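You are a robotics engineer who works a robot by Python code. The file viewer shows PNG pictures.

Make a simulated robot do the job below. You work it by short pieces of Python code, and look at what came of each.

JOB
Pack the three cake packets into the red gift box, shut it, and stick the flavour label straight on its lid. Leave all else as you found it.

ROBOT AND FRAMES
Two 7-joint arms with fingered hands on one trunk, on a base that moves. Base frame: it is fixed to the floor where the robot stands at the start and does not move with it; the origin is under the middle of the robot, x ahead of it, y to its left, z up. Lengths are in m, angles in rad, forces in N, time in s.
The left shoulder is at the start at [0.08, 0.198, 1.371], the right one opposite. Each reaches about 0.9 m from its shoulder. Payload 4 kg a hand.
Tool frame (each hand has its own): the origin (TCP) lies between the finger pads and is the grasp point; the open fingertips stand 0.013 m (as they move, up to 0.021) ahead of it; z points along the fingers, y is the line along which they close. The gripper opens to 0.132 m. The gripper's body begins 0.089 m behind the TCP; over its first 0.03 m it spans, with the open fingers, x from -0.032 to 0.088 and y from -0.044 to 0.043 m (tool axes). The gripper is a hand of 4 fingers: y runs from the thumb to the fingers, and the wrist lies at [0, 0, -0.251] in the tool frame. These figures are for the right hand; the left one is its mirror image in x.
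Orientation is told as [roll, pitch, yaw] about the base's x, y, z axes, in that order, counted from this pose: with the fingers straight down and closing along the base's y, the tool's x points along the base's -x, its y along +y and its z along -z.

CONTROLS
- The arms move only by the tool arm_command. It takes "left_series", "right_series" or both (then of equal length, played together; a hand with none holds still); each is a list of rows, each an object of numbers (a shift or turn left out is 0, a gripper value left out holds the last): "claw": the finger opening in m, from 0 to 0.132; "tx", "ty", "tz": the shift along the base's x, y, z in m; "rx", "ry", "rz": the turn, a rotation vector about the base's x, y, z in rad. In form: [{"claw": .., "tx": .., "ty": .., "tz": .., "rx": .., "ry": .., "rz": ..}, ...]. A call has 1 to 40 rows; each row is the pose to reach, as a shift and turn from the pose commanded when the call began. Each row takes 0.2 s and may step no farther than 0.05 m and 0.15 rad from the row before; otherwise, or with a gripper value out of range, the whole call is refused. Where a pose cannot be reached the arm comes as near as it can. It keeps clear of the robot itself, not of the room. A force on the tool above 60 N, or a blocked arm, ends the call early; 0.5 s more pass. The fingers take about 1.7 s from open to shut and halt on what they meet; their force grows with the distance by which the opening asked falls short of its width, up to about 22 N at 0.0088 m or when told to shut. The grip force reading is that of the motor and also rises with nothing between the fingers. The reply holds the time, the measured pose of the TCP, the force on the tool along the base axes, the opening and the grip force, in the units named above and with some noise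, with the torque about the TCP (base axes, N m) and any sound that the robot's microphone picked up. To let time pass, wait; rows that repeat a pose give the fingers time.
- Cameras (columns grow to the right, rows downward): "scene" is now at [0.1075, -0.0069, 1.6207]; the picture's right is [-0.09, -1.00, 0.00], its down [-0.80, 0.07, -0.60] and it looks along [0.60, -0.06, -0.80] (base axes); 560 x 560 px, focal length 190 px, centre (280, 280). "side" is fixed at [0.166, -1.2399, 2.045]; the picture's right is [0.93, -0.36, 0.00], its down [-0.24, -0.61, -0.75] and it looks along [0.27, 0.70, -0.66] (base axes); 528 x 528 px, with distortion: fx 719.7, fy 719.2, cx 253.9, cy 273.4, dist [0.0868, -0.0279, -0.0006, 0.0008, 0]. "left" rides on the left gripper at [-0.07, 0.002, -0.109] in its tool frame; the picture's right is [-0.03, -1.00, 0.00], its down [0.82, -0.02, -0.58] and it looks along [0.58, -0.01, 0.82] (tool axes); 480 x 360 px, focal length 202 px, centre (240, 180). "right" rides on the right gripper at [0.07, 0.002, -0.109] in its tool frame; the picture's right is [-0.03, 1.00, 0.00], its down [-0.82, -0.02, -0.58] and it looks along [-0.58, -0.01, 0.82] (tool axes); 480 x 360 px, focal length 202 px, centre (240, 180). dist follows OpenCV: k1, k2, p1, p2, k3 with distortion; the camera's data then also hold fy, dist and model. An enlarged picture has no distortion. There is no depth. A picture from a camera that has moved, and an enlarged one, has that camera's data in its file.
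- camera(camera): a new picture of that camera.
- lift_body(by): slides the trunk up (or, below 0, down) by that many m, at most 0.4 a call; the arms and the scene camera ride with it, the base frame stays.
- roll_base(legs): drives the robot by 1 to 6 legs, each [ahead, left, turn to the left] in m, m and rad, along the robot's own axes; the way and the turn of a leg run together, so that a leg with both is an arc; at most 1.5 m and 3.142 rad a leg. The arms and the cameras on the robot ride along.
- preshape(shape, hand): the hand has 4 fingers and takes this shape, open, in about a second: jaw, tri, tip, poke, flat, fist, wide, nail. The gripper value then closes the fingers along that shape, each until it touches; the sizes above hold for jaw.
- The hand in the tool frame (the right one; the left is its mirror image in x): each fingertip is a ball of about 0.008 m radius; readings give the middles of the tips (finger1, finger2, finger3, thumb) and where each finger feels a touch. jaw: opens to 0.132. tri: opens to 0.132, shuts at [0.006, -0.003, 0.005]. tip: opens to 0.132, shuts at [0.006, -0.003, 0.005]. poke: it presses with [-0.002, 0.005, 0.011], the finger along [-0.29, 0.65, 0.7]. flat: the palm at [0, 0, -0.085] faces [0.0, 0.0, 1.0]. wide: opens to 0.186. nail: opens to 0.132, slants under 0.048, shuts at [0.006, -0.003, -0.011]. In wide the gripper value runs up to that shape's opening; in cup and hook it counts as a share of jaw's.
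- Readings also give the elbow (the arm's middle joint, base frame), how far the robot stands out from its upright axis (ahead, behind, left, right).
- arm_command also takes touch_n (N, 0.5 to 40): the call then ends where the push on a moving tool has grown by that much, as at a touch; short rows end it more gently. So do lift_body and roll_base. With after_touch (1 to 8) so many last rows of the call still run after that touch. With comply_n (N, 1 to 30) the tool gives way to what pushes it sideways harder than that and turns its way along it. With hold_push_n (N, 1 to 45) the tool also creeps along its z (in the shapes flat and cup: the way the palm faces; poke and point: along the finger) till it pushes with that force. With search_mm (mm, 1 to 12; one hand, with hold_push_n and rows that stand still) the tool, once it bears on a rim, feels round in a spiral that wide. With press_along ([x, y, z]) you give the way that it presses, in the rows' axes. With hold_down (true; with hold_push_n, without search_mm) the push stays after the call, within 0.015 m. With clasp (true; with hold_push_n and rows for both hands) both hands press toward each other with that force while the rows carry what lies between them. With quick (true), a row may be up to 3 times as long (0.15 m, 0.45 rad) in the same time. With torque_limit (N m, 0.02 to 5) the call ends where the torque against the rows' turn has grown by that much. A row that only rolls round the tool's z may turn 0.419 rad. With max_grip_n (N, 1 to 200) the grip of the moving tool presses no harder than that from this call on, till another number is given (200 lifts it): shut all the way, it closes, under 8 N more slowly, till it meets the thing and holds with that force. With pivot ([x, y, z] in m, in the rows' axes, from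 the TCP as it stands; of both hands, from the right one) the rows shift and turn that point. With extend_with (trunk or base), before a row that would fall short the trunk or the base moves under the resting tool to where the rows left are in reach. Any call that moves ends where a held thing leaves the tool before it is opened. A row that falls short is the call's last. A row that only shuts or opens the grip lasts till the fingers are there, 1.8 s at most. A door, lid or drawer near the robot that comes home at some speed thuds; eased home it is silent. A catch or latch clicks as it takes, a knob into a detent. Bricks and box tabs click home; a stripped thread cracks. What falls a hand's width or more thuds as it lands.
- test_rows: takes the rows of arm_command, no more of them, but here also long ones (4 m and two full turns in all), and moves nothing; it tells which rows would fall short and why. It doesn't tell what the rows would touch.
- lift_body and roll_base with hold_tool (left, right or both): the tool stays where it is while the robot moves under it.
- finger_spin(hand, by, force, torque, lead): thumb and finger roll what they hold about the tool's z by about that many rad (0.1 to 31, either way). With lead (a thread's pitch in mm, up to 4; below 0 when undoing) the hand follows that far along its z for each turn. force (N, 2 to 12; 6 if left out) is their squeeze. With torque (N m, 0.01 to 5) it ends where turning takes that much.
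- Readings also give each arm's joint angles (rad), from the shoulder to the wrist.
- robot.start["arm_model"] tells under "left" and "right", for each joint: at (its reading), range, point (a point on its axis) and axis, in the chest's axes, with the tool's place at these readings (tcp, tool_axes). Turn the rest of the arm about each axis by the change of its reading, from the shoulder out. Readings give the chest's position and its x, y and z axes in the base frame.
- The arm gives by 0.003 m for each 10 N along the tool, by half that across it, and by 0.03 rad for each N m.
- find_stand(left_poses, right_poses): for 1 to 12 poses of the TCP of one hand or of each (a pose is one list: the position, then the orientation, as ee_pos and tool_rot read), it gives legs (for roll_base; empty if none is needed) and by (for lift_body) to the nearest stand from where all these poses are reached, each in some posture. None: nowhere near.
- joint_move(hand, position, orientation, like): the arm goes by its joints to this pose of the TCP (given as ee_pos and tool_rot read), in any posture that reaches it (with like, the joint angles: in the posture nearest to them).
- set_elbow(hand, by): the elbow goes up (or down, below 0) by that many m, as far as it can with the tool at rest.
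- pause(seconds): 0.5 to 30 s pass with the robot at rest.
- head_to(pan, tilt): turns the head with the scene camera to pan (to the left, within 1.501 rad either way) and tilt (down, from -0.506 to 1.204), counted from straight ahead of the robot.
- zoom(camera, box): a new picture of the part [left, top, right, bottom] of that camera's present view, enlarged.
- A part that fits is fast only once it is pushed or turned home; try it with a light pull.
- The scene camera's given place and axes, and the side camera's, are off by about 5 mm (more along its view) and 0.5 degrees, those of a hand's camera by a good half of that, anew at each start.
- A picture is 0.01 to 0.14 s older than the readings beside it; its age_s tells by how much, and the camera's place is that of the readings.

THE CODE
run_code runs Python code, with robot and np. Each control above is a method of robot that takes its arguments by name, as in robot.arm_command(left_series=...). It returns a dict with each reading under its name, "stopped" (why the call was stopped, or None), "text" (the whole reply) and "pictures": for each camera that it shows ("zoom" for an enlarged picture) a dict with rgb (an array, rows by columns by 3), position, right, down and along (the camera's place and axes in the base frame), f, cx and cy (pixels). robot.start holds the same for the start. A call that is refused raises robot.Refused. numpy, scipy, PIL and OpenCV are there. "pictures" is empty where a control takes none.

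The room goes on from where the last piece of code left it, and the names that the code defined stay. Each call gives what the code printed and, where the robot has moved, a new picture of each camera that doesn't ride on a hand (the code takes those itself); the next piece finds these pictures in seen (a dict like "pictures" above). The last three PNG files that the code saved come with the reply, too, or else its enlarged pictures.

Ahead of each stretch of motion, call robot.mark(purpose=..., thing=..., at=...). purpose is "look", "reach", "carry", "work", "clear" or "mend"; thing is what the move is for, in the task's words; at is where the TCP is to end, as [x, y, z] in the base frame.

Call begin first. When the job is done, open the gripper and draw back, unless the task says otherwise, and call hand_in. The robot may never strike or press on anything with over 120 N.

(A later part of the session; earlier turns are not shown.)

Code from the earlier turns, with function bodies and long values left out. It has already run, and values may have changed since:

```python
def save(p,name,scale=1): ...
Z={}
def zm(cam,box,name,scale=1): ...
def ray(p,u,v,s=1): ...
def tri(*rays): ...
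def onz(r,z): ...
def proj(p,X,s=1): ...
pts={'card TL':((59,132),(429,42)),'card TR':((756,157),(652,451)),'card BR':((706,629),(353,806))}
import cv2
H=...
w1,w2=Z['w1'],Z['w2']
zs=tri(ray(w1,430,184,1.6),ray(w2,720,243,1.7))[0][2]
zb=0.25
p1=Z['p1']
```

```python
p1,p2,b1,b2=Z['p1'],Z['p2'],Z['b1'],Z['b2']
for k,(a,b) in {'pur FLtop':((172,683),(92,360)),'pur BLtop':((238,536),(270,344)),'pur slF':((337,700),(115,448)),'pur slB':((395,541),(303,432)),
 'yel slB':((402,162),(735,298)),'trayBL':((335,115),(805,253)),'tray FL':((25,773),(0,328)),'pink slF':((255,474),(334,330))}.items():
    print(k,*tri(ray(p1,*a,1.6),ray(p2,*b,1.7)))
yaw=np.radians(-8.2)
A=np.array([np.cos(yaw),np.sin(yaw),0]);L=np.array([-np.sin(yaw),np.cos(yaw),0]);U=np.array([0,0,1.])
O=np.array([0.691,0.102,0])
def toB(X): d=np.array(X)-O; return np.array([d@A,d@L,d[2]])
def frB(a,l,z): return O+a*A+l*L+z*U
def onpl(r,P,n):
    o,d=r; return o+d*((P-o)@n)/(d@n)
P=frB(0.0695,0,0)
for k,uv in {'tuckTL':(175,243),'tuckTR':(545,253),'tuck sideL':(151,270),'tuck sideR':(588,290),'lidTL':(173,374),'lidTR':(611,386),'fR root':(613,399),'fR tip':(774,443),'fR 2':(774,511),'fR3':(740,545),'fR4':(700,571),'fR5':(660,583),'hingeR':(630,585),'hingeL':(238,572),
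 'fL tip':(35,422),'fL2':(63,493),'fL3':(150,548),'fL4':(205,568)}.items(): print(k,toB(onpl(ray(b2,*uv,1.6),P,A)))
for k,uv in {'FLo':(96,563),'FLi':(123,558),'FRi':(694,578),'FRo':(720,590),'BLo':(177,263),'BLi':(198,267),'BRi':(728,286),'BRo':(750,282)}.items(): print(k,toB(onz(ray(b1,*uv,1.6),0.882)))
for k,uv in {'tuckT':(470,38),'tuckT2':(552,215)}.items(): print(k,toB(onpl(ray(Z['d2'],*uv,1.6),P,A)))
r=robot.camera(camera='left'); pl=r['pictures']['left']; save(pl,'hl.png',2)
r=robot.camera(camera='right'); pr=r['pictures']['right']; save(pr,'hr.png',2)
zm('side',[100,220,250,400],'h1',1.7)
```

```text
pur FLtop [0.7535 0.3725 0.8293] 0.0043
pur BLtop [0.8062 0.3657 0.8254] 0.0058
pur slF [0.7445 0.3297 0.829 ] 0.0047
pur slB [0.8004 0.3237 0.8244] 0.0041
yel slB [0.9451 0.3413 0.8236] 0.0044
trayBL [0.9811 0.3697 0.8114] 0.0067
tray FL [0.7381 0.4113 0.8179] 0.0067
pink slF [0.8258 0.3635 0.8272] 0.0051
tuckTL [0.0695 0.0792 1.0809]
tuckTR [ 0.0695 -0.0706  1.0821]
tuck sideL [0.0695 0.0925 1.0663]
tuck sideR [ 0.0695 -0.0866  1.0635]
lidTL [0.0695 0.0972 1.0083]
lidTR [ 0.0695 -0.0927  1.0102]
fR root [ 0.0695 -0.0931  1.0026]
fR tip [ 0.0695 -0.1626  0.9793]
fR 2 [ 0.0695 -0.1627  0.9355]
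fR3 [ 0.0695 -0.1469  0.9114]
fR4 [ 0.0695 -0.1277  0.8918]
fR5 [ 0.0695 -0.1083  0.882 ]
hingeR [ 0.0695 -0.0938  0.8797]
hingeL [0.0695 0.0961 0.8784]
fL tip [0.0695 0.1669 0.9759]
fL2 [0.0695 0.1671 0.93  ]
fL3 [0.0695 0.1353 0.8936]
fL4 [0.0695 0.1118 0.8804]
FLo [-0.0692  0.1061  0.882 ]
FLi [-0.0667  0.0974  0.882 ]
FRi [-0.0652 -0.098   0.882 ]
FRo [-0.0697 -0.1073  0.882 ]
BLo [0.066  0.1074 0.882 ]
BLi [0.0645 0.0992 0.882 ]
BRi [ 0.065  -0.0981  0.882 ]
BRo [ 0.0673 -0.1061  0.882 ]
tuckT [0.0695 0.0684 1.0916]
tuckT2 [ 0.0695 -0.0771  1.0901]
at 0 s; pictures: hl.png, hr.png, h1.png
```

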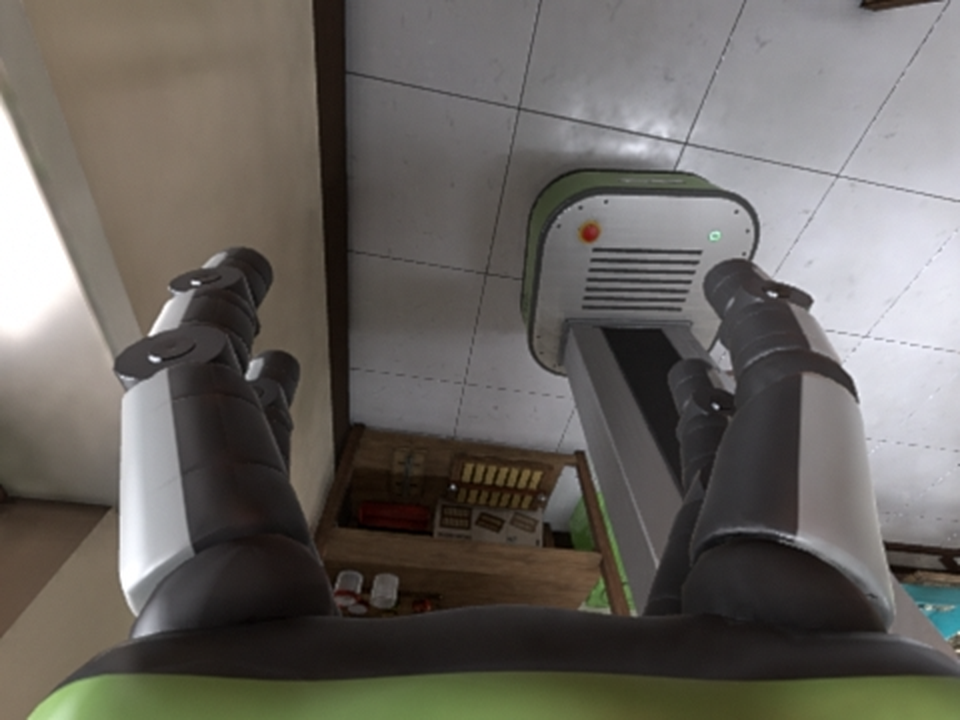

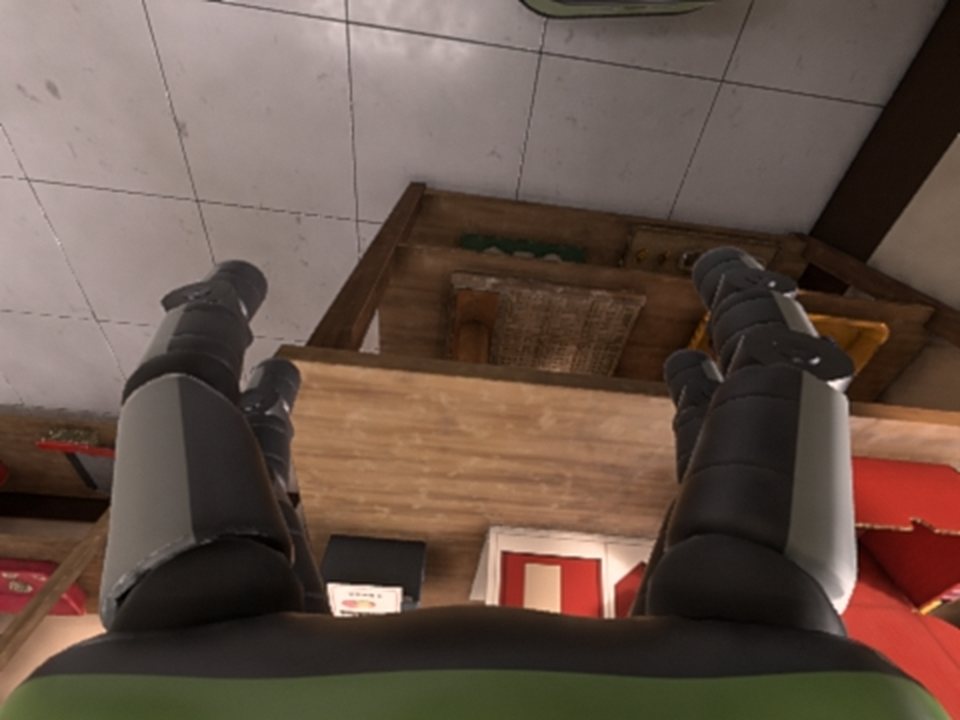

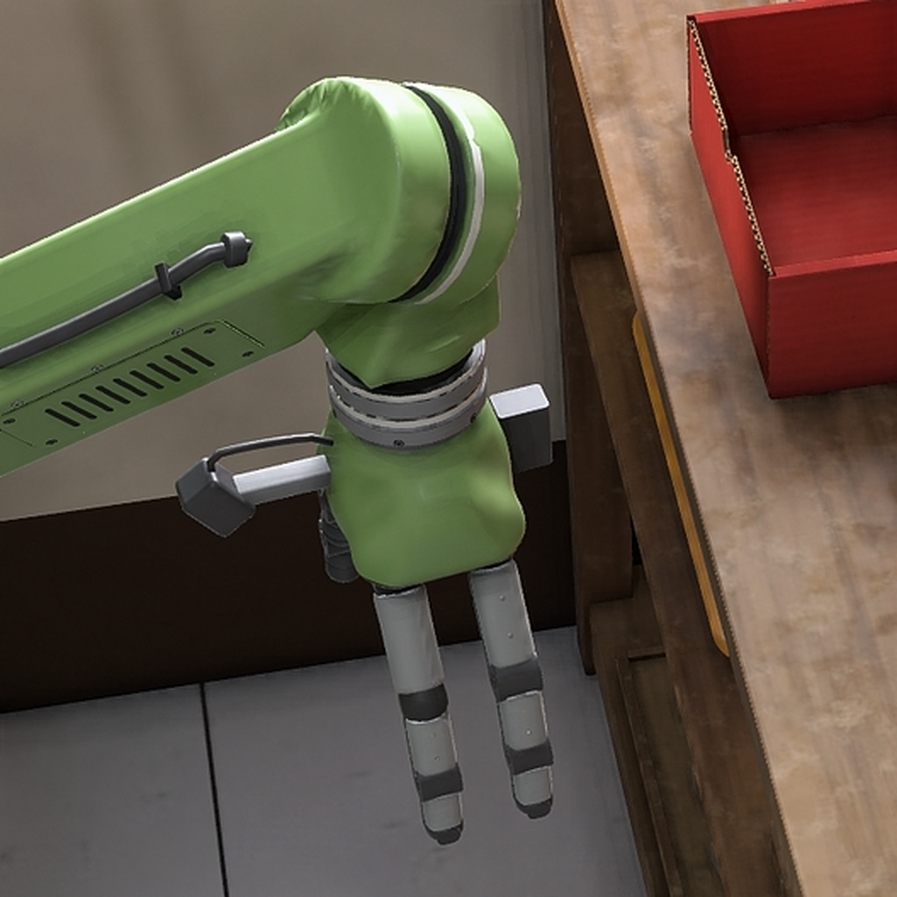

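```python
from scipy.spatial.transform import Rotation as Ro, Slerp
from scipy.optimize import least_squares
AM=robot.start['arm_model']
R0=np.diag([-1.,1,-1])
def Rrpy(r): return Ro.from_euler('xyz',r).as_matrix()@R0
def rpyR(R): return Ro.from_matrix(R@R0).as_euler('xyz')
def rot(ax,deg): return Ro.from_rotvec(np.array(ax,float)/np.linalg.norm(ax)*np.radians(deg)).as_matrix()
def _rod(k,t):
    K=np.array([[0,-k[2],k[1]],[k[2],0,-k[0]],[-k[1],k[0],0]]);return np.eye(3)+np.sin(t)*K+(1-np.cos(t))*K@K
for h in AM:
    m=AM[h]; m['_ax']=[np.array(a)/np.linalg.norm(a) for a in m['axis']]; m['_pt']=np.array(m['point']); m['_R']=Ro.from_matrix(np.array(m['tool_axes']).T).as_matrix()
def fk(h,q):
    m=AM[h];R=np.eye(3);t=np.zeros(3);pts=[];axs=[]
    for i in range(7):
        p=m['_pt'][i];pts.append(R@p+t);axs.append(R@m['_ax'][i])
        Ri=_rod(m['_ax'][i],q[i]-m['at'][i]); t=t+R@(p-Ri@p); R=R@Ri
    return R@np.array(m['tcp'])+t,R@m['_R'],np.array(pts),np.array(axs)
def ik(h,P,R,stand,q0,it=80):
    x,y,hd,z=stand;Rc=rot(U,np.degrees(hd));Pc=Rc.T@(P-np.array([x,y,z]));Rr=Rc.T@R
    rg=np.array(AM[h]['range']);q=np.array(q0,float)
    for _ in range(it):
        p,Rt,pts,axs=fk(h,q)
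        e=np.r_[Pc-p,0.25*Ro.from_matrix(Rr@Rt.T).as_rotvec()]
        if np.linalg.norm(e)<2e-4: break
        J=np.array([np.r_[np.cross(axs[i],p-pts[i]),0.25*axs[i]] for i in range(7)]).T
        w=np.ones(7)
        for _2 in range(3):
            Jw=J*w; dq=w*(Jw.T@np.linalg.solve(Jw@Jw.T+1e-4*np.eye(6),e))
            bad=((q<=rg[:,0]+0.021)&(dq<0))|((q>=rg[:,1]-0.021)&(dq>0))
            if not bad.any(): break
            w[bad]=0
        dq*=min(1,0.25/max(abs(dq).max(),1e-9)); q=np.clip(q+dq,rg[:,0]+0.02,rg[:,1]-0.02)
    return q,np.linalg.norm(e),np.array([toB(Rc@v+np.array([x,y,z])) for v in pts])
def RB(zdir,ydir):
    z=zdir[0]*A+zdir[1]*L+zdir[2]*U; z=z/np.linalg.norm(z)
    y=ydir[0]*A+ydir[1]*L+ydir[2]*U; y=y-z*(y@z); y/=np.linalg.norm(y)
    return np.column_stack([np.cross(y,z),y,z])
def standB(a,l,z,dh=0):
    p=frB(a,l,0);return (p[0],p[1],yaw+np.radians(dh),z)
qL0=np.array(robot.start['left_joint angles']);qR0=np.array(robot.start['right_joint angles'])
print(toB([0,0,0]))
def chk(h,poses,st,q):
    for n,P,R in poses:
        q,e,pts=ik(h,P,R,st,q); print(f'{h[0]} {n:10s} e={e:.3f}',np.round(q,2),'elb',np.round(pts[3],2),'wr',np.round(pts[5],2))
    return q
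for st in [standB(-0.46,-0.05,1.32),standB(-0.50,-0.05,1.28)]:
    print(st)
    ql=qL0.copy();ql[6]-=np.pi
    Rl=RB((0,0,-1),(0,-1,0))
    chk('left',[('pur',frB(0.045,0.22,0.825),Rl),('yel',frB(0.18,0.21,0.825),Rl),('place',frB(0.03,0,0.82),Rl),('up',frB(0.0,0,0.95),Rl)],st,ql)
    ps=[]
    for psi in range(0,121,30):
        Rr=rot(L,-psi); ps.append((f'tuck{psi}',frB(0.068,0,1.01)+Rr@(0.04*U),Rr@RB((0,0,-1),(1,0,0))))
    chk('right',ps,st,qR0)
    chk('right',[('lab',frB(0.12,-0.479,0.866),RB((1,0,-0.25),(0,0,1))),('labput',frB(-0.04,-0.02,0.91),RB((1,0,-0.55),(0,0,1)))],st,qR0)
```

```text
[-0.6694 -0.1995  0.    ]
(np.float64(0.2285714870971414), np.float64(0.11812049795914589), np.float64(-0.143116998663535), 1.32)
l pur        e=0.000 [0.17 0.16 0.27 1.45 2.23 2.41 0.49] elb [-0.25  0.17  1.02] wr [0.05 0.22 1.08]
l yel        e=0.000 [ 0.11  0.77 -0.02  0.85  2.5   1.96  0.82] elb [-0.12  0.18  1.1 ] wr [0.18 0.21 1.08]
l place      e=0.000 [-0.34  0.21  0.19  1.47  2.24  2.39  1.02] elb [-0.25  0.1   1.02] wr [ 0.03 -0.    1.07]
l up         e=0.000 [-0.37 -0.22  1.19  1.09  1.87  2.84  0.66] elb [-0.27  0.1   1.09] wr [ 0.  -0.   1.2]
r tuck0      e=0.000 [-0.5   0.35  1.18  0.53  1.87  2.84  2.37] elb [-0.18 -0.14  1.19] wr [ 0.07 -0.    1.3 ]
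r tuck30     e=0.000 [-0.68 -0.09  1.03  1.37  1.9   2.39  2.75] elb [-0.27 -0.16  1.08] wr [-0.08 -0.    1.26]
r tuck60     e=0.031 [-0.87  0.3  -0.3   2.4   1.79  1.99  2.98] elb [-0.33 -0.18  0.99] wr [-0.18 -0.    1.19]
r tuck90     e=0.137 [-0.91  0.18 -0.3   2.52  1.81  1.68  2.98] elb [-0.35 -0.21  0.98] wr [-0.21 -0.03  1.19]
r tuck120    e=0.175 [-0.46 -0.11 -0.33  2.25  2.84  0.05  2.98] elb [-0.43 -0.27  0.99] wr [-0.16 -0.14  1.02]
r lab        e=0.111 [ 0.33  0.07 -0.3   1.89  2.84  0.52  2.98] elb [-0.37 -0.25  0.98] wr [-0.08 -0.35  0.97]
r labput     e=0.098 [-0.98 -0.03 -0.03  2.31  1.7   2.11  2.98] elb [-0.37 -0.23  0.98] wr [-0.23 -0.01  1.15]
(np.float64(0.18898043786082988), np.float64(0.12382565530736636), np.float64(-0.143116998663535), 1.28)
l pur        e=0.000 [0.15 0.29 0.32 1.32 2.15 2.51 0.43] elb [-0.25  0.17  1.  ] wr [0.04 0.22 1.08]
l yel        e=0.000 [ 0.1   1.04 -0.12  0.61  2.55  1.86  0.88] elb [-0.12  0.18  1.12] wr [0.18 0.21 1.08]
l place      e=0.000 [-0.32  0.35  0.2   1.38  2.16  2.5   0.9 ] elb [-0.25  0.09  1.  ] wr [0.03 0.   1.07]
l up         e=0.000 [-0.34 -0.07  1.3   0.82  1.86  2.84  0.63] elb [-0.27  0.09  1.09] wr [-0.   0.   1.2]
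r tuck0      e=0.000 [-0.47  0.61  1.04  0.4   1.88  2.83  2.34] elb [-0.19 -0.13  1.19] wr [ 0.07 -0.    1.3 ]
r tuck30     e=0.000 [-0.62  0.08  1.06  1.21  1.9   2.43  2.67] elb [-0.27 -0.14  1.07] wr [-0.08 -0.    1.26]
r tuck60     e=0.012 [-0.8   0.3  -0.11  2.25  1.86  1.93  2.98] elb [-0.34 -0.16  0.96] wr [-0.18 -0.    1.17]
r tuck90     e=0.116 [-0.79  0.14 -0.11  2.4   1.99  1.53  2.98] elb [-0.38 -0.2   0.95] wr [-0.22 -0.04  1.15]
r tuck120    e=0.157 [-0.45 -0.12 -0.11  2.12  2.84  0.1   2.98] elb [-0.44 -0.26  0.94] wr [-0.17 -0.13  1.  ]
r lab        e=0.104 [ 0.31  0.2  -0.37  1.91  2.84  0.59  2.98] elb [-0.38 -0.26  0.94] wr [-0.09 -0.35  0.96]
r labput     e=0.075 [-0.88  0.07 -0.13  2.36  1.82  1.99  2.98] elb [-0.4  -0.22  0.94] wr [-0.24 -0.02  1.12]
at 0 s; pictures: none, as the robot has not moved
```

```python
rng=np.random.default_rng(0)
def path_ik(h,poses,st,n=14):
    rg=np.array(AM[h]['range']);res=[]
    for k in range(n):
        q=np.r_[0,0.1,0.5,1.4,rng.uniform(-2.5,2.5),rng.uniform(-2.6,2.6),rng.uniform(-2.5,2.5)]
        Q=[];E=[];PT=[]
        for nme,P,R in poses:
            q,e,pts=ik(h,P,R,st,q,50);Q.append(q);E.append(e);PT.append(pts)
            if e>0.03: break
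        if len(Q)==len(poses) and max(E)<0.003:
            key=(np.sign(Q[0][5]),round(Q[0][4]),round(Q[0][6]))
            if key not in [r[0] for r in res]: res.append((key,Q,PT))
    if not res: print('   none')
    for key,Q,PT in res: print('  ',np.round(Q[0],2),'->',np.round(Q[-1],2),'elb',np.round(PT[-1][3],2),'wr',np.round(PT[-1][5],2))
def tuckposes(beta,s=1):
    ps=[];b=np.radians(beta)
    for psi in range(0,131,26):
        Rr=rot(L,-psi); ps.append((f'tuck{psi}',frB(0.068,-0.055,1.01)+Rr@(0.045*U),Rr@RB((0,np.sin(b),-np.cos(b)),(s,0,0))))
    return ps
def flapposes(h,beta,s,p0=0,p1=110):
    ps=[];b=np.radians(beta);g=1 if h=='left' else -1
    for phi in np.linspace(p0,p1,5):
        Rr=rot(U,g*phi); ps.append(('f',frB(0.068,g*0.094,0.955)+Rr@(g*0.05*L),Rr@RB((0,-g*np.sin(b),-np.cos(b)),(s,0,0))))
    return ps
for st in [standB(-0.50,-0.05,1.26),standB(-0.60,-0.05,1.26)]:
    print('STAND',toB([st[0],st[1],st[3]]))
    for beta in (45,65):
        print('tuck',beta, 'x',np.round(toB(O+tuckposes(beta,1)[0][2][:,0]),2)); path_ik('right',tuckposes(beta,1),st)
    for h in ('left','right'):
        print('flap',h); path_ik(h,flapposes(h,65,1),st)
    for s in (1,-1):
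        print('label',s); path_ik('right',[('lab',frB(0.12,-0.479,0.866),RB((1,0,-0.2),(0,0,s))),('m',frB(0.0,-0.3,0.93),RB((1,0,-0.4),(0,0,s))),('labput',frB(-0.04,-0.02,0.91),RB((1,0,-0.55),(0,0,s)))],st)
```

```text
STAND [-0.5  -0.05  1.26]
tuck 45 x [0.   0.71 0.71]
   [-0.03  0.19  1.55  0.19  1.63 -2.26  1.1 ] -> [-0.05 -0.19  0.28  1.39  2.54 -1.19 -2.24] elb [-0.4  -0.25  0.93] wr [-0.1  -0.23  0.87]
   [-0.03  0.49  0.52  1.3   2.18 -2.82  1.85] -> [-0.05  0.09 -0.3   1.72  2.51 -1.17 -2.21] elb [-0.4  -0.25  0.92] wr [-0.1  -0.23  0.87]
tuck 65 x [0.   0.42 0.91]
   [ 0.07  0.14  1.11  0.71  2.   -2.25  1.15] -> [ 0.09 -0.1   0.41  1.27  2.32 -1.58 -1.81] elb [-0.35 -0.25  0.94] wr [-0.05 -0.28  0.91]
   [ 0.07  0.29  0.7   1.11 -2.79  2.34  2.74] -> [ 0.09 -0.02  0.23  1.4  -1.76  1.57  0.43] elb [-0.35 -0.25  0.94] wr [-0.05 -0.28  0.91]
flap left
   [ 0.43  0.5   0.37  0.91  2.43 -2.81  1.27] -> [-0.58 -0.35  0.43  2.03 -0.39 -1.56  2.83] elb [-0.43  0.15  0.94] wr [-0.19 -0.    1.06]
flap right
   none
label 1
   [ 0.67 -0.29  0.87  0.91  1.56 -0.78 -1.26] -> [-0.96 -0.76  1.1   1.48 -0.48 -1.41  1.43] elb [-0.44 -0.27  0.99] wr [-0.26 -0.02  1.03]
   [ 0.67 -0.16  0.54  1.19  1.47 -0.8  -1.12] -> [-0.96 -0.74  1.06  1.51 -0.47 -1.42  1.42] elb [-0.44 -0.27  0.99] wr [-0.26 -0.02  1.03]
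   [ 0.67 -0.38  1.47  0.12  1.92 -0.77 -1.71] -> [-0.96 -0.74  1.06  1.51 -0.47 -1.42  1.42] elb [-0.44 -0.27  0.99] wr [-0.26 -0.02  1.03]
label -1
   none
STAND [-0.6  -0.05  1.26]
tuck 45 x [0.   0.71 0.71]
   [-0.03  0.8   0.85  0.18  1.54 -2.15  0.95] -> [-0.04  0.19  0.15  1.07  2.58 -1.25 -2.27] elb [-0.4  -0.24  0.95] wr [-0.1  -0.23  0.87]
tuck 65 x [0.   0.42 0.91]
   [ 0.06  0.74  0.77  0.18 -2.69  2.06  2.53] -> [ 0.07  0.23  0.52  0.65 -1.74  1.63  0.2 ] elb [-0.34 -0.26  1.  ] wr [-0.05 -0.28  0.91]
   [ 0.06  0.73  0.7   0.3   1.86 -2.09  0.83] -> [ 0.07  0.3   0.31  0.85  2.36 -1.61 -1.93] elb [-0.35 -0.26  0.98] wr [-0.05 -0.28  0.91]
flap left
   none
flap right
   [ 0.21  0.91  0.25  0.32  1.85 -2.13  0.57] -> [-0.65 -0.14  0.85  1.21 -0.5  -1.48  2.98] elb [-0.43 -0.18  0.99] wr [-0.19  0.    1.06]
   [ 0.21  0.96  0.34  0.08  1.8  -2.06  0.44] -> [-0.65 -0.15  0.86  1.21 -0.5  -1.48  2.98] elb [-0.43 -0.18  0.99] wr [-0.19  0.    1.06]
label 1
   [ 0.53  0.37 -0.01  1.19  1.4  -0.64 -1.13] -> [-0.72 -0.14  0.39  1.74 -0.3  -1.36  1.1 ] elb [-0.48 -0.21  0.94] wr [-0.26 -0.02  1.03]
   [ 0.53  0.07  0.88  0.36  1.76 -0.6  -1.57] -> [-0.72 -0.69  1.49  0.86 -0.53 -1.06  1.27] elb [-0.49 -0.22  1.04] wr [-0.26 -0.02  1.03]
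   [ 0.53  0.17  0.46  0.84  1.5  -0.62 -1.27] -> [-0.72 -0.6   1.3   1.05 -0.47 -1.13  1.22] elb [-0.49 -0.22  1.02] wr [-0.26 -0.02  1.03]
label -1
   none
at 0 s; pictures: none, as the robot has not moved
```

```python
st=standB(-0.485,-0.03,1.28)
ql=qL0.copy();ql[6]-=np.pi
Rl=RB((0,0,-1),(0,-1,0))
ql=chk('left',[('pur',frB(0.045,0.22,0.825),Rl),('yel',frB(0.18,0.21,0.825),Rl),('yelup',frB(0.18,0.23,0.9),Rl),('up',frB(0.0,0.1,0.93),Rl),('place',frB(0.0,0,0.82),Rl)],st,ql)
chk('left',flapposes('left',25,-1),st,ql)
qr=chk('right',flapposes('right',25,-1),st,qR0)
ps=[]
for psi in range(0,111,22):
    Rr=rot(L,-psi); ps.append((f'tuck{psi}',frB(0.068,0,1.01)+Rr@(0.045*U),Rr@RB((0,0,-1),(-1,0,0))))
chk('right',ps,st,qR0)
print(np.round(toB(O+flapposes('left',25,-1)[0][2][:,0]),2),np.round(toB(O+flapposes('right',25,-1)[0][2][:,0]),2))
print(st)
```

```text
l pur        e=0.000 [0.12 0.22 0.35 1.38 2.11 2.56 0.42] elb [-0.25  0.19  0.99] wr [0.04 0.22 1.08]
l yel        e=0.000 [ 0.07  0.89 -0.04  0.79  2.47  2.01  0.83] elb [-0.13  0.19  1.09] wr [0.18 0.21 1.08]
l yelup      e=0.000 [0.11 0.86 0.1  0.88 2.28 2.33 0.6 ] elb [-0.12  0.2   1.1 ] wr [0.18 0.23 1.15]
l up         e=0.000 [-0.16 -0.25  1.33  0.96  1.87  2.84  0.46] elb [-0.28  0.15  1.07] wr [0.   0.1  1.18]
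l place      e=0.000 [-0.39  0.06  0.6   1.27  2.17  2.48  0.99] elb [-0.28  0.11  1.  ] wr [-0.    0.    1.07]
l f          e=0.000 [ 0.17  0.11  1.12  0.77  2.44  2.74 -1.15] elb [-0.22  0.2   1.09] wr [0.07 0.25 1.18]
l f          e=0.000 [ 0.16 -0.11  1.02  1.27  2.5   2.64 -0.55] elb [-0.27  0.19  1.04] wr [-0.    0.23  1.18]
l f          e=0.000 [ 0.05 -0.23  0.9   1.62  2.44  2.5   0.08] elb [-0.31  0.17  1.01] wr [-0.06  0.18  1.18]
l f          e=0.000 [-0.16 -0.26  0.84  1.76  2.18  2.44  0.65] elb [-0.33  0.15  1.  ] wr [-0.09  0.11  1.18]
l f          e=0.000 [-0.37 -0.18  0.84  1.65  1.81  2.55  1.1 ] elb [-0.31  0.13  1.  ] wr [-0.08  0.04  1.18]
r f          e=0.000 [ 0.05  0.05  1.2   0.72  2.58  2.56 -0.89] elb [-0.23 -0.24  1.1 ] wr [ 0.07 -0.25  1.18]
r f          e=0.000 [ 0.01 -0.22  1.2   1.15  2.62  2.43 -0.28] elb [-0.28 -0.23  1.05] wr [-0.   -0.23  1.18]
r f          e=0.000 [-0.13 -0.36  1.14  1.44  2.51  2.29  0.34] elb [-0.32 -0.22  1.03] wr [-0.06 -0.18  1.18]
r f          e=0.000 [-0.34 -0.37  1.1   1.52  2.22  2.28  0.91] elb [-0.33 -0.2   1.02] wr [-0.09 -0.11  1.18]
r f          e=0.000 [-0.52 -0.24  1.08  1.36  1.87  2.42  1.35] elb [-0.31 -0.17  1.03] wr [-0.08 -0.04  1.18]
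r tuck0      e=0.000 [-0.45  0.5   1.29  0.25  1.95  2.75 -0.75] elb [-0.19 -0.13  1.2 ] wr [ 0.07 -0.    1.31]
r tuck22     e=0.000 [-0.56 -0.02  1.42  0.84  1.97  2.47 -0.51] elb [-0.26 -0.14  1.12] wr [-0.04 -0.    1.28]
r tuck44     e=0.000 [-0.7  -0.34  1.25  1.38  2.    2.03 -0.17] elb [-0.33 -0.16  1.05] wr [-0.14 -0.    1.22]
r tuck66     e=0.000 [-0.84 -0.5   0.96  1.66  1.91  1.51  0.29] elb [-0.39 -0.21  1.  ] wr [-0.2  -0.    1.13]
r tuck88     e=0.000 [-0.91 -0.48  0.65  1.68  1.52  1.11  0.9 ] elb [-0.41 -0.24  0.97] wr [-0.23 -0.    1.02]
r tuck110    e=0.000 [-0.86 -0.28  0.33  1.5   0.81  1.08  1.59] elb [-0.41 -0.23  0.95] wr [-0.21 -0.    0.91]
[ 0.   -0.91  0.42] [ 0.   -0.91 -0.42]
(np.float64(0.20667965999855697), np.float64(0.14148174591993945), np.float64(-0.143116998663535), 1.28)
at 0 s; pictures: none, as the robot has not moved
```

```python
LOG=[]
def show(r,hs=('left','right')):
    global last
    last=r; LOG.append(r)
    print('t',r['t'],'stopped:',r['stopped'])
    for h in hs:
        print(' ',h,'B',toB(r[h+'_ee_pos']),'rpy',np.round(np.degrees(r[h+'_tool_rot']),1),'F',r[h+'_ft_force'],'T',r[h+'_wrist_torque'],'w',r[h+'_width'],'g',r[h+'_grasp_force'],'q',np.round(r[h+'_joint angles'],2))
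    for k in r:
        if 'touch' in k or 'sound' in k or 'hear' in k or 'note' in k: print(' ',k,r[k])
def legto(x,y,hd,cur):
    th=hd-cur[2];d=rot(U,-np.degrees(cur[2]))@np.array([x-cur[0],y-cur[1],0])
    if abs(th)<1e-4: return [d[0],d[1],0.]
    M=np.array([[np.sin(th),-(1-np.cos(th))],[1-np.cos(th),np.sin(th)]])/th
    v=np.linalg.solve(M,d[:2]);return [float(v[0]),float(v[1]),float(th)]
S0=robot.start
leg=legto(st[0],st[1],st[2],S0['robot x, y, heading']);print(leg)
robot.mark(purpose='reach',thing='cake packets',at=[float(v) for v in frB(-0.157,0.32,0.952)])
r=robot.roll_base(legs=[leg]);show(r);print(r['text'])
r=robot.lift_body(by=-0.09,hold_tool='both');show(r);print(r['text'])
```

```text
[0.19675205065694504, 0.15296052343347777, -0.142116998663535]
t 2.4 stopped: None
  left B [-0.1544  0.3206  0.9517] rpy [-0.1  0.2 -8.1] F [0.3, 0.2, -0.3] T [-0.04, 0.03, -0.01] w 0.1317 g 0.1 q [ 0.56 -0.62  1.04  1.63  1.88  2.82  2.89]
  right B [-0.1034 -0.2896  0.9519] rpy [-0.1  0.2 -8.3] F [-0.1, -0.1, -0.7] T [0.0, -0.01, -0.02] w 0.1318 g 0.0 q [ 0.2  -0.67  1.2   1.46  2.04  2.65  0.26]
t: 2.4
left_ee_pos: [0.5839, 0.4413, 0.9517]
left_tool_rot: [-0.002, 0.003, -0.142]
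left_ft_force: [0.3, 0.2, -0.3]
left_wrist_torque: [-0.04, 0.03, -0.01]
left_width: 0.1317
left_grasp_force: 0.1
left_shape: jaw
left_fingertips: [[-0.0186, 0.0744, 0.0056], [0.0179, 0.074, 0.0048], [0.0181, -0.0745, 0.0048], [-0.0183, -0.0738, 0.0043]]
left_joint angles: [0.559, -0.621, 1.04, 1.632, 1.88, 2.824, 2.894]
left_elbow: [0.3189, 0.326, 1.0932]
right_ee_pos: [0.5474, -0.1699, 0.9519]
right_tool_rot: [-0.001, 0.004, -0.145]
right_ft_force: [-0.1, -0.1, -0.7]
right_wrist_torque: [0.0, -0.01, -0.02]
right_width: 0.1318
right_grasp_force: 0.0
right_shape: jaw
right_fingertips: [[0.018, 0.0738, 0.005], [-0.0177, 0.0746, 0.0055], [-0.0174, -0.0734, 0.0051], [0.0186, -0.0736, 0.0048]]
right_joint angles: [0.204, -0.672, 1.203, 1.463, 2.037, 2.648, 0.264]
right_elbow: [0.2696, -0.0724, 1.1131]
trunk travel left (down, up): [-0.78, 0.06]
robot x, y, heading: [0.2081, 0.1386, -0.143]
stands out: [0.436, 0.275, 0.436, 0.341]
chest position: [0.2118, 0.1409, 1.3709]
chest axes: [[0.9898, -0.1427, -0.0025], [0.1427, 0.9898, -0.0012], [0.0027, 0.0008, 1.0]]
head pan, tilt: [-0.094, 0.925]
t 3.1 stopped: None
  left B [-0.1559  0.321   0.9522] rpy [ 0.   0.1 -8.1] F [-0.2, 0.0, -0.2] T [0.04, 0.01, -0.01] w 0.1317 g 0.1 q [ 0.56 -0.62  1.05  1.63  1.85  2.86  2.86]
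  right B [-0.1043 -0.2908  0.9529] rpy [ 0.1  0.1 -8.3] F [0.3, -1.2, -0.4] T [0.01, -0.02, 0.0] w 0.1318 g 0.0 q [ 0.2  -0.67  1.2   1.47  2.01  2.68  0.24]
t: 3.1
left_ee_pos: [0.5825, 0.442, 0.9522]
left_tool_rot: [0.0, 0.002, -0.142]
left_ft_force: [-0.2, 0.0, -0.2]
left_wrist_torque: [0.04, 0.01, -0.01]
left_width: 0.1317
left_grasp_force: 0.1
left_shape: jaw
left_fingertips: [[-0.0186, 0.0744, 0.0056], [0.0179, 0.074, 0.0048], [0.0181, -0.0745, 0.0048], [-0.0183, -0.0738, 0.0043]]
left_joint angles: [0.559, -0.623, 1.049, 1.632, 1.85, 2.855, 2.864]
left_elbow: [0.3192, 0.3245, 1.0922]
right_ee_pos: [0.5463, -0.171, 0.9529]
right_tool_rot: [0.001, 0.002, -0.145]
right_ft_force: [0.3, -1.2, -0.4]
right_wrist_torque: [0.01, -0.02, 0.0]
right_width: 0.1318
right_grasp_force: 0.0
right_shape: jaw
right_fingertips: [[0.018, 0.0738, 0.005], [-0.0177, 0.0746, 0.0055], [-0.0174, -0.0734, 0.0051], [0.0186, -0.0736, 0.0048]]
right_joint angles: [0.204, -0.667, 1.199, 1.471, 2.011, 2.679, 0.236]
right_elbow: [0.2709, -0.071, 1.1086]
right hand out of reach, approached as far as the arm can: row 1
trunk travel left (down, up): [-0.772, 0.068]
robot x, y, heading: [0.208, 0.1385, -0.143]
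stands out: [0.434, 0.275, 0.435, 0.342]
chest position: [0.2094, 0.139, 1.3671]
chest axes: [[0.9898, -0.1427, -0.0014], [0.1427, 0.9898, -0.0004], [0.0015, 0.0002, 1.0]]
head pan, tilt: [-0.094, 0.925]
at 3 s; pictures: scene, side
```

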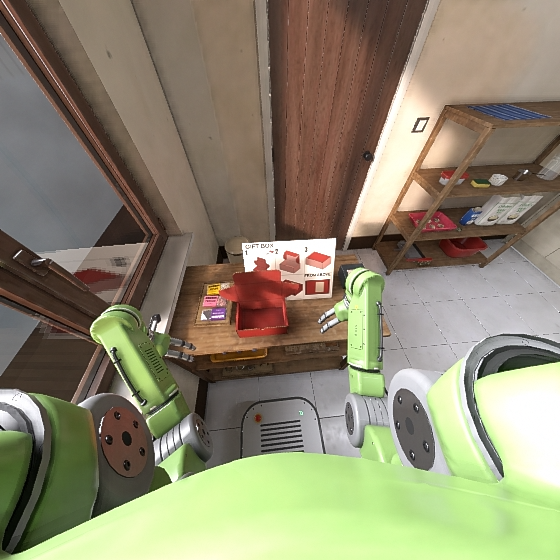

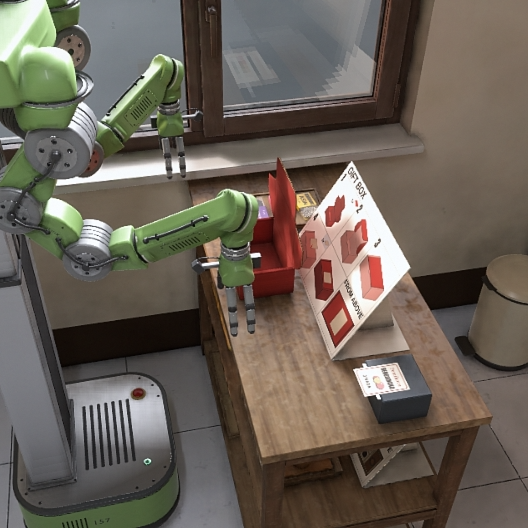

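```python
def pose(h,r=None):
    r=r or last; return np.array(r[h+'_ee_pos']),Rrpy(r[h+'_tool_rot'])
def mkrows(P0,Rc,way):
    rows=[]
    for P,R,c in way:
        d=P-P0;w=Ro.from_matrix(R@Rc.T).as_rotvec()
        row=dict(tx=float(d[0]),ty=float(d[1]),tz=float(d[2]),rx=float(w[0]),ry=float(w[1]),rz=float(w[2]))
        if c is not None: row['claw']=float(c)
        rows.append(row)
    return rows
def test(h,way):
    r=robot.test_rows(**{h+'_series':mkrows(*pose(h),way)});print(r['text']);return r
test('left',[(frB(-0.08,0.26,0.93),RB((0,0,-1),(1,0,0)),None),(frB(0.045,0.22,0.9),Rl,None),(frB(0.045,0.22,0.825),Rl,None),(frB(0.18,0.22,0.9),Rl,None),(frB(0.18,0.21,0.825),Rl,None)])
zm('scene',[190,278,240,328],'p3',1.6)
zm('scene',[215,262,305,345],'b3',1.6)
zm('side',[140,110,210,190],'h2',1.7)
```

```text
left hand would fall short: row 2, 5 (row 2: joint 6, 7 at its end (1 is at the shoulder); short by 0.095 m and 3.334 rad; the last pose is in reach with the trunk moved by -0.15 m; with extend_with the robot looks for a place from which the rows are in reach)
left fingertips at the last pose, as now bent (base frame): [[0.869, 0.212, 0.821], [0.905, 0.207, 0.82], [0.926, 0.354, 0.82], [0.891, 0.359, 0.821]]
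at 3 s; pictures: scene, side, p3.png, b3.png, h2.png
```

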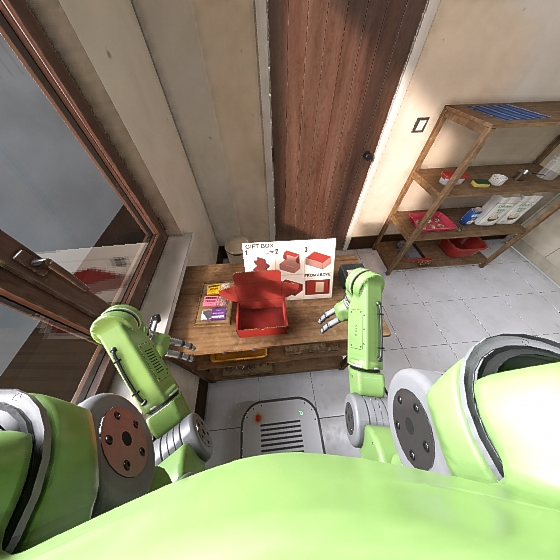

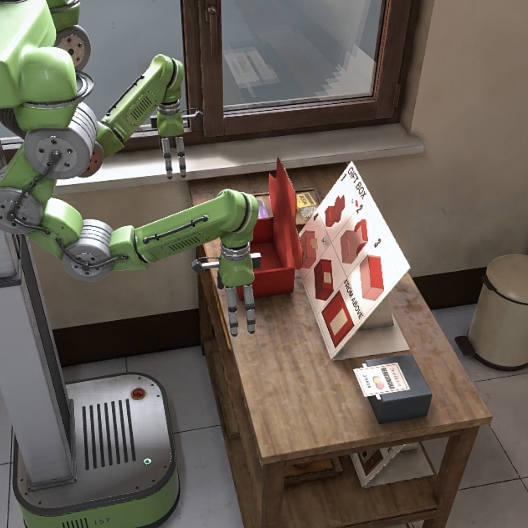

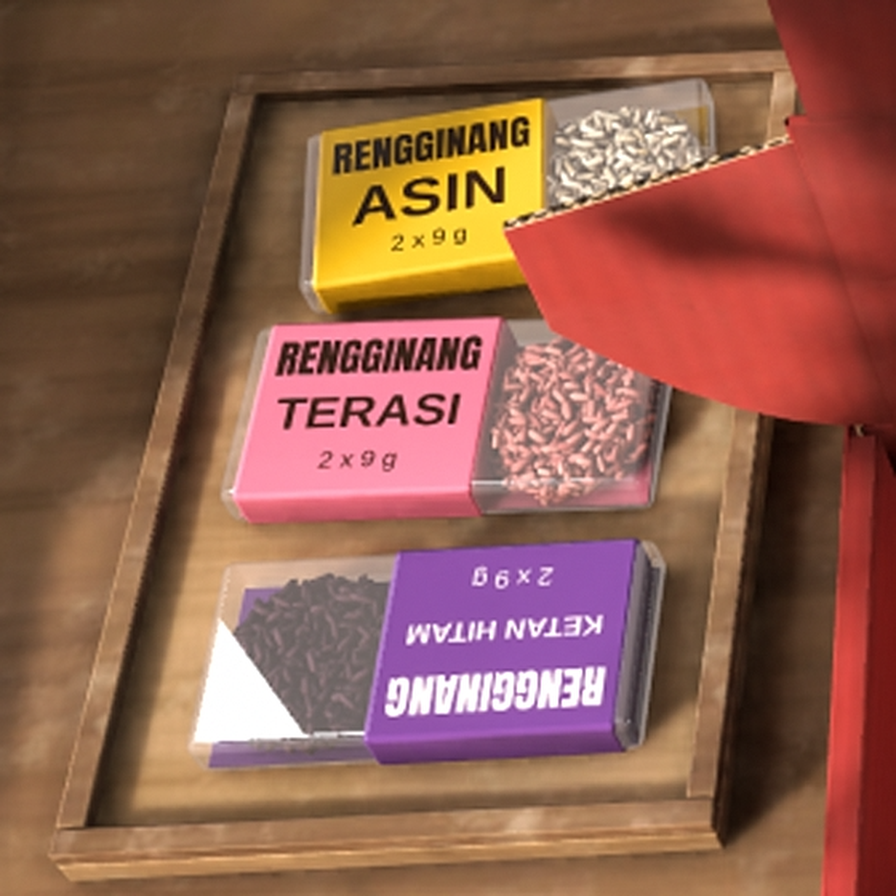

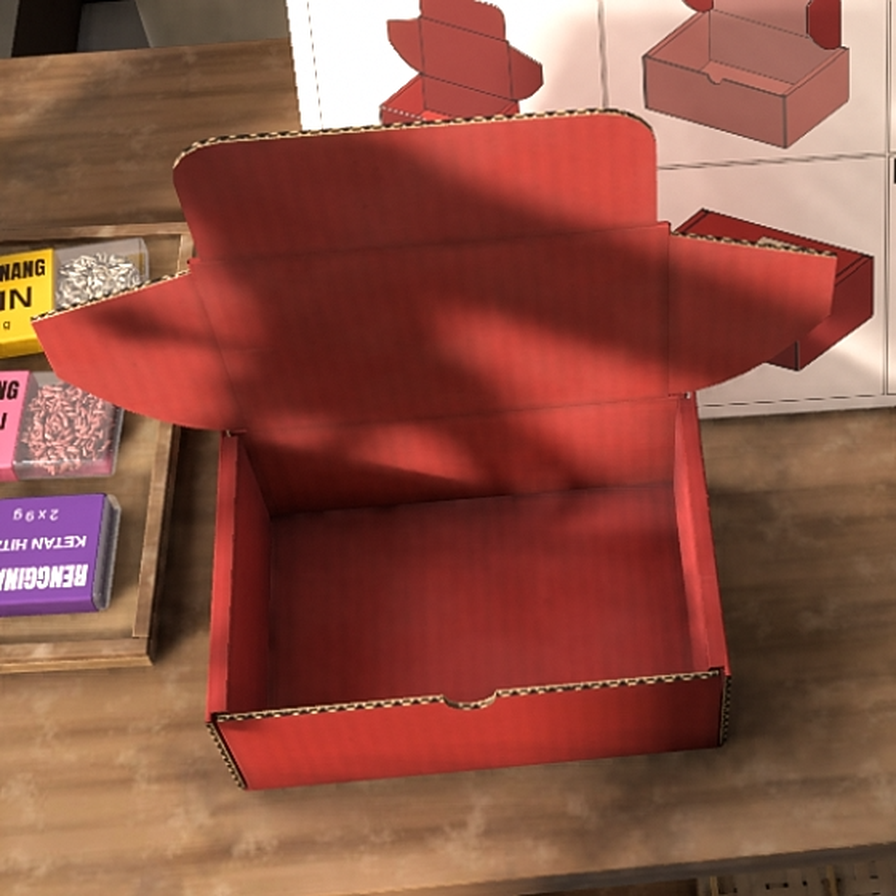

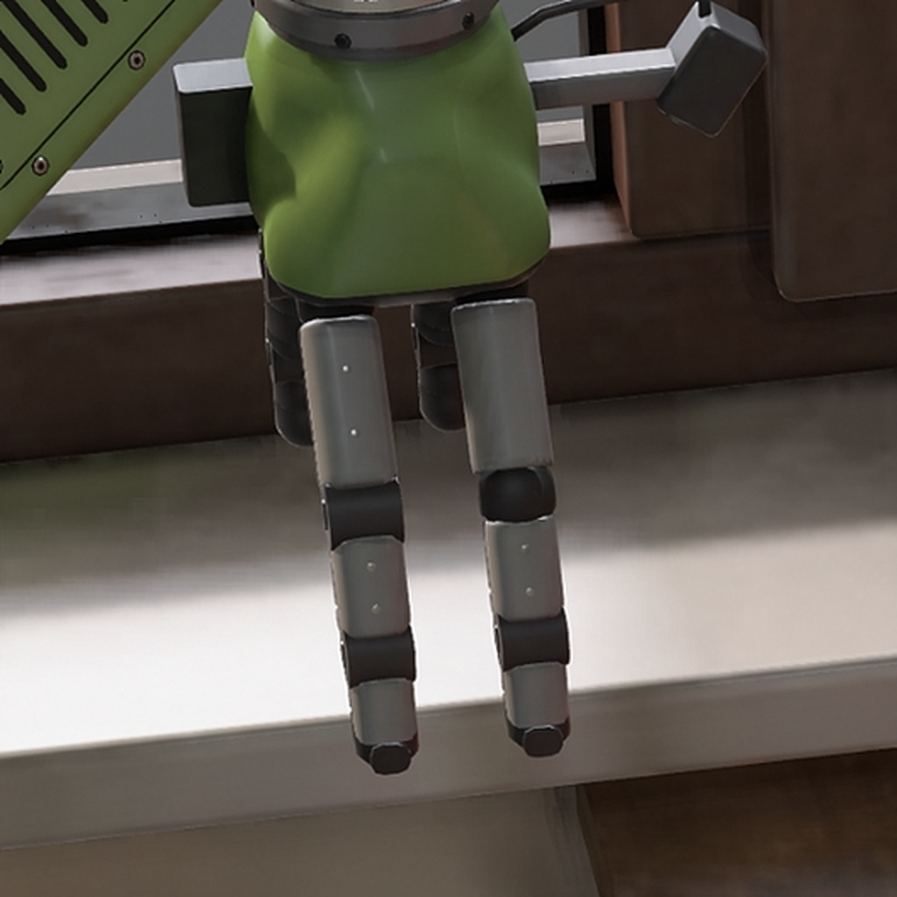

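```python
zm('scene',[160,328,205,373],'f1',1.6)
zm('scene',[305,298,350,343],'f2',1.6)
zm('side',[210,280,280,350],'h3',1.7)
def tips(h,r=None):
    r=r or last;P,R=pose(h,r);return [P+R@np.array(t) for t in r[h+'_fingertips']]
RD1=last
for n,h,s in [('f1','left',1.6),('f2','right',1.6),('h3','right',1.7),('h2','left',1.7)]:
    print(n,[np.round(proj(Z[n],t,s)) for t in tips(h)])
print('h1',[np.round(proj(Z['h1'],t,1.7)) for t in tips('right',S0)])
```

```text
f1 [array([-247.,  473.]), array([-318.,  695.]), array([594., 607.]), array([628., 390.])]
f2 [array([339., 663.]), array([292., 484.]), array([1054.,  419.]), array([1121.,  596.])]
h3 [array([212., 105.]), array([409.,  75.]), array([593., 662.]), array([380., 695.])]
h2 [array([504., 441.]), array([362., 455.]), array([444., 774.]), array([593., 752.])]
h1 [array([377., 576.]), array([458., 553.]), array([564., 804.]), array([477., 829.])]
at 3 s; pictures: f1.png, f2.png, h3.png
```

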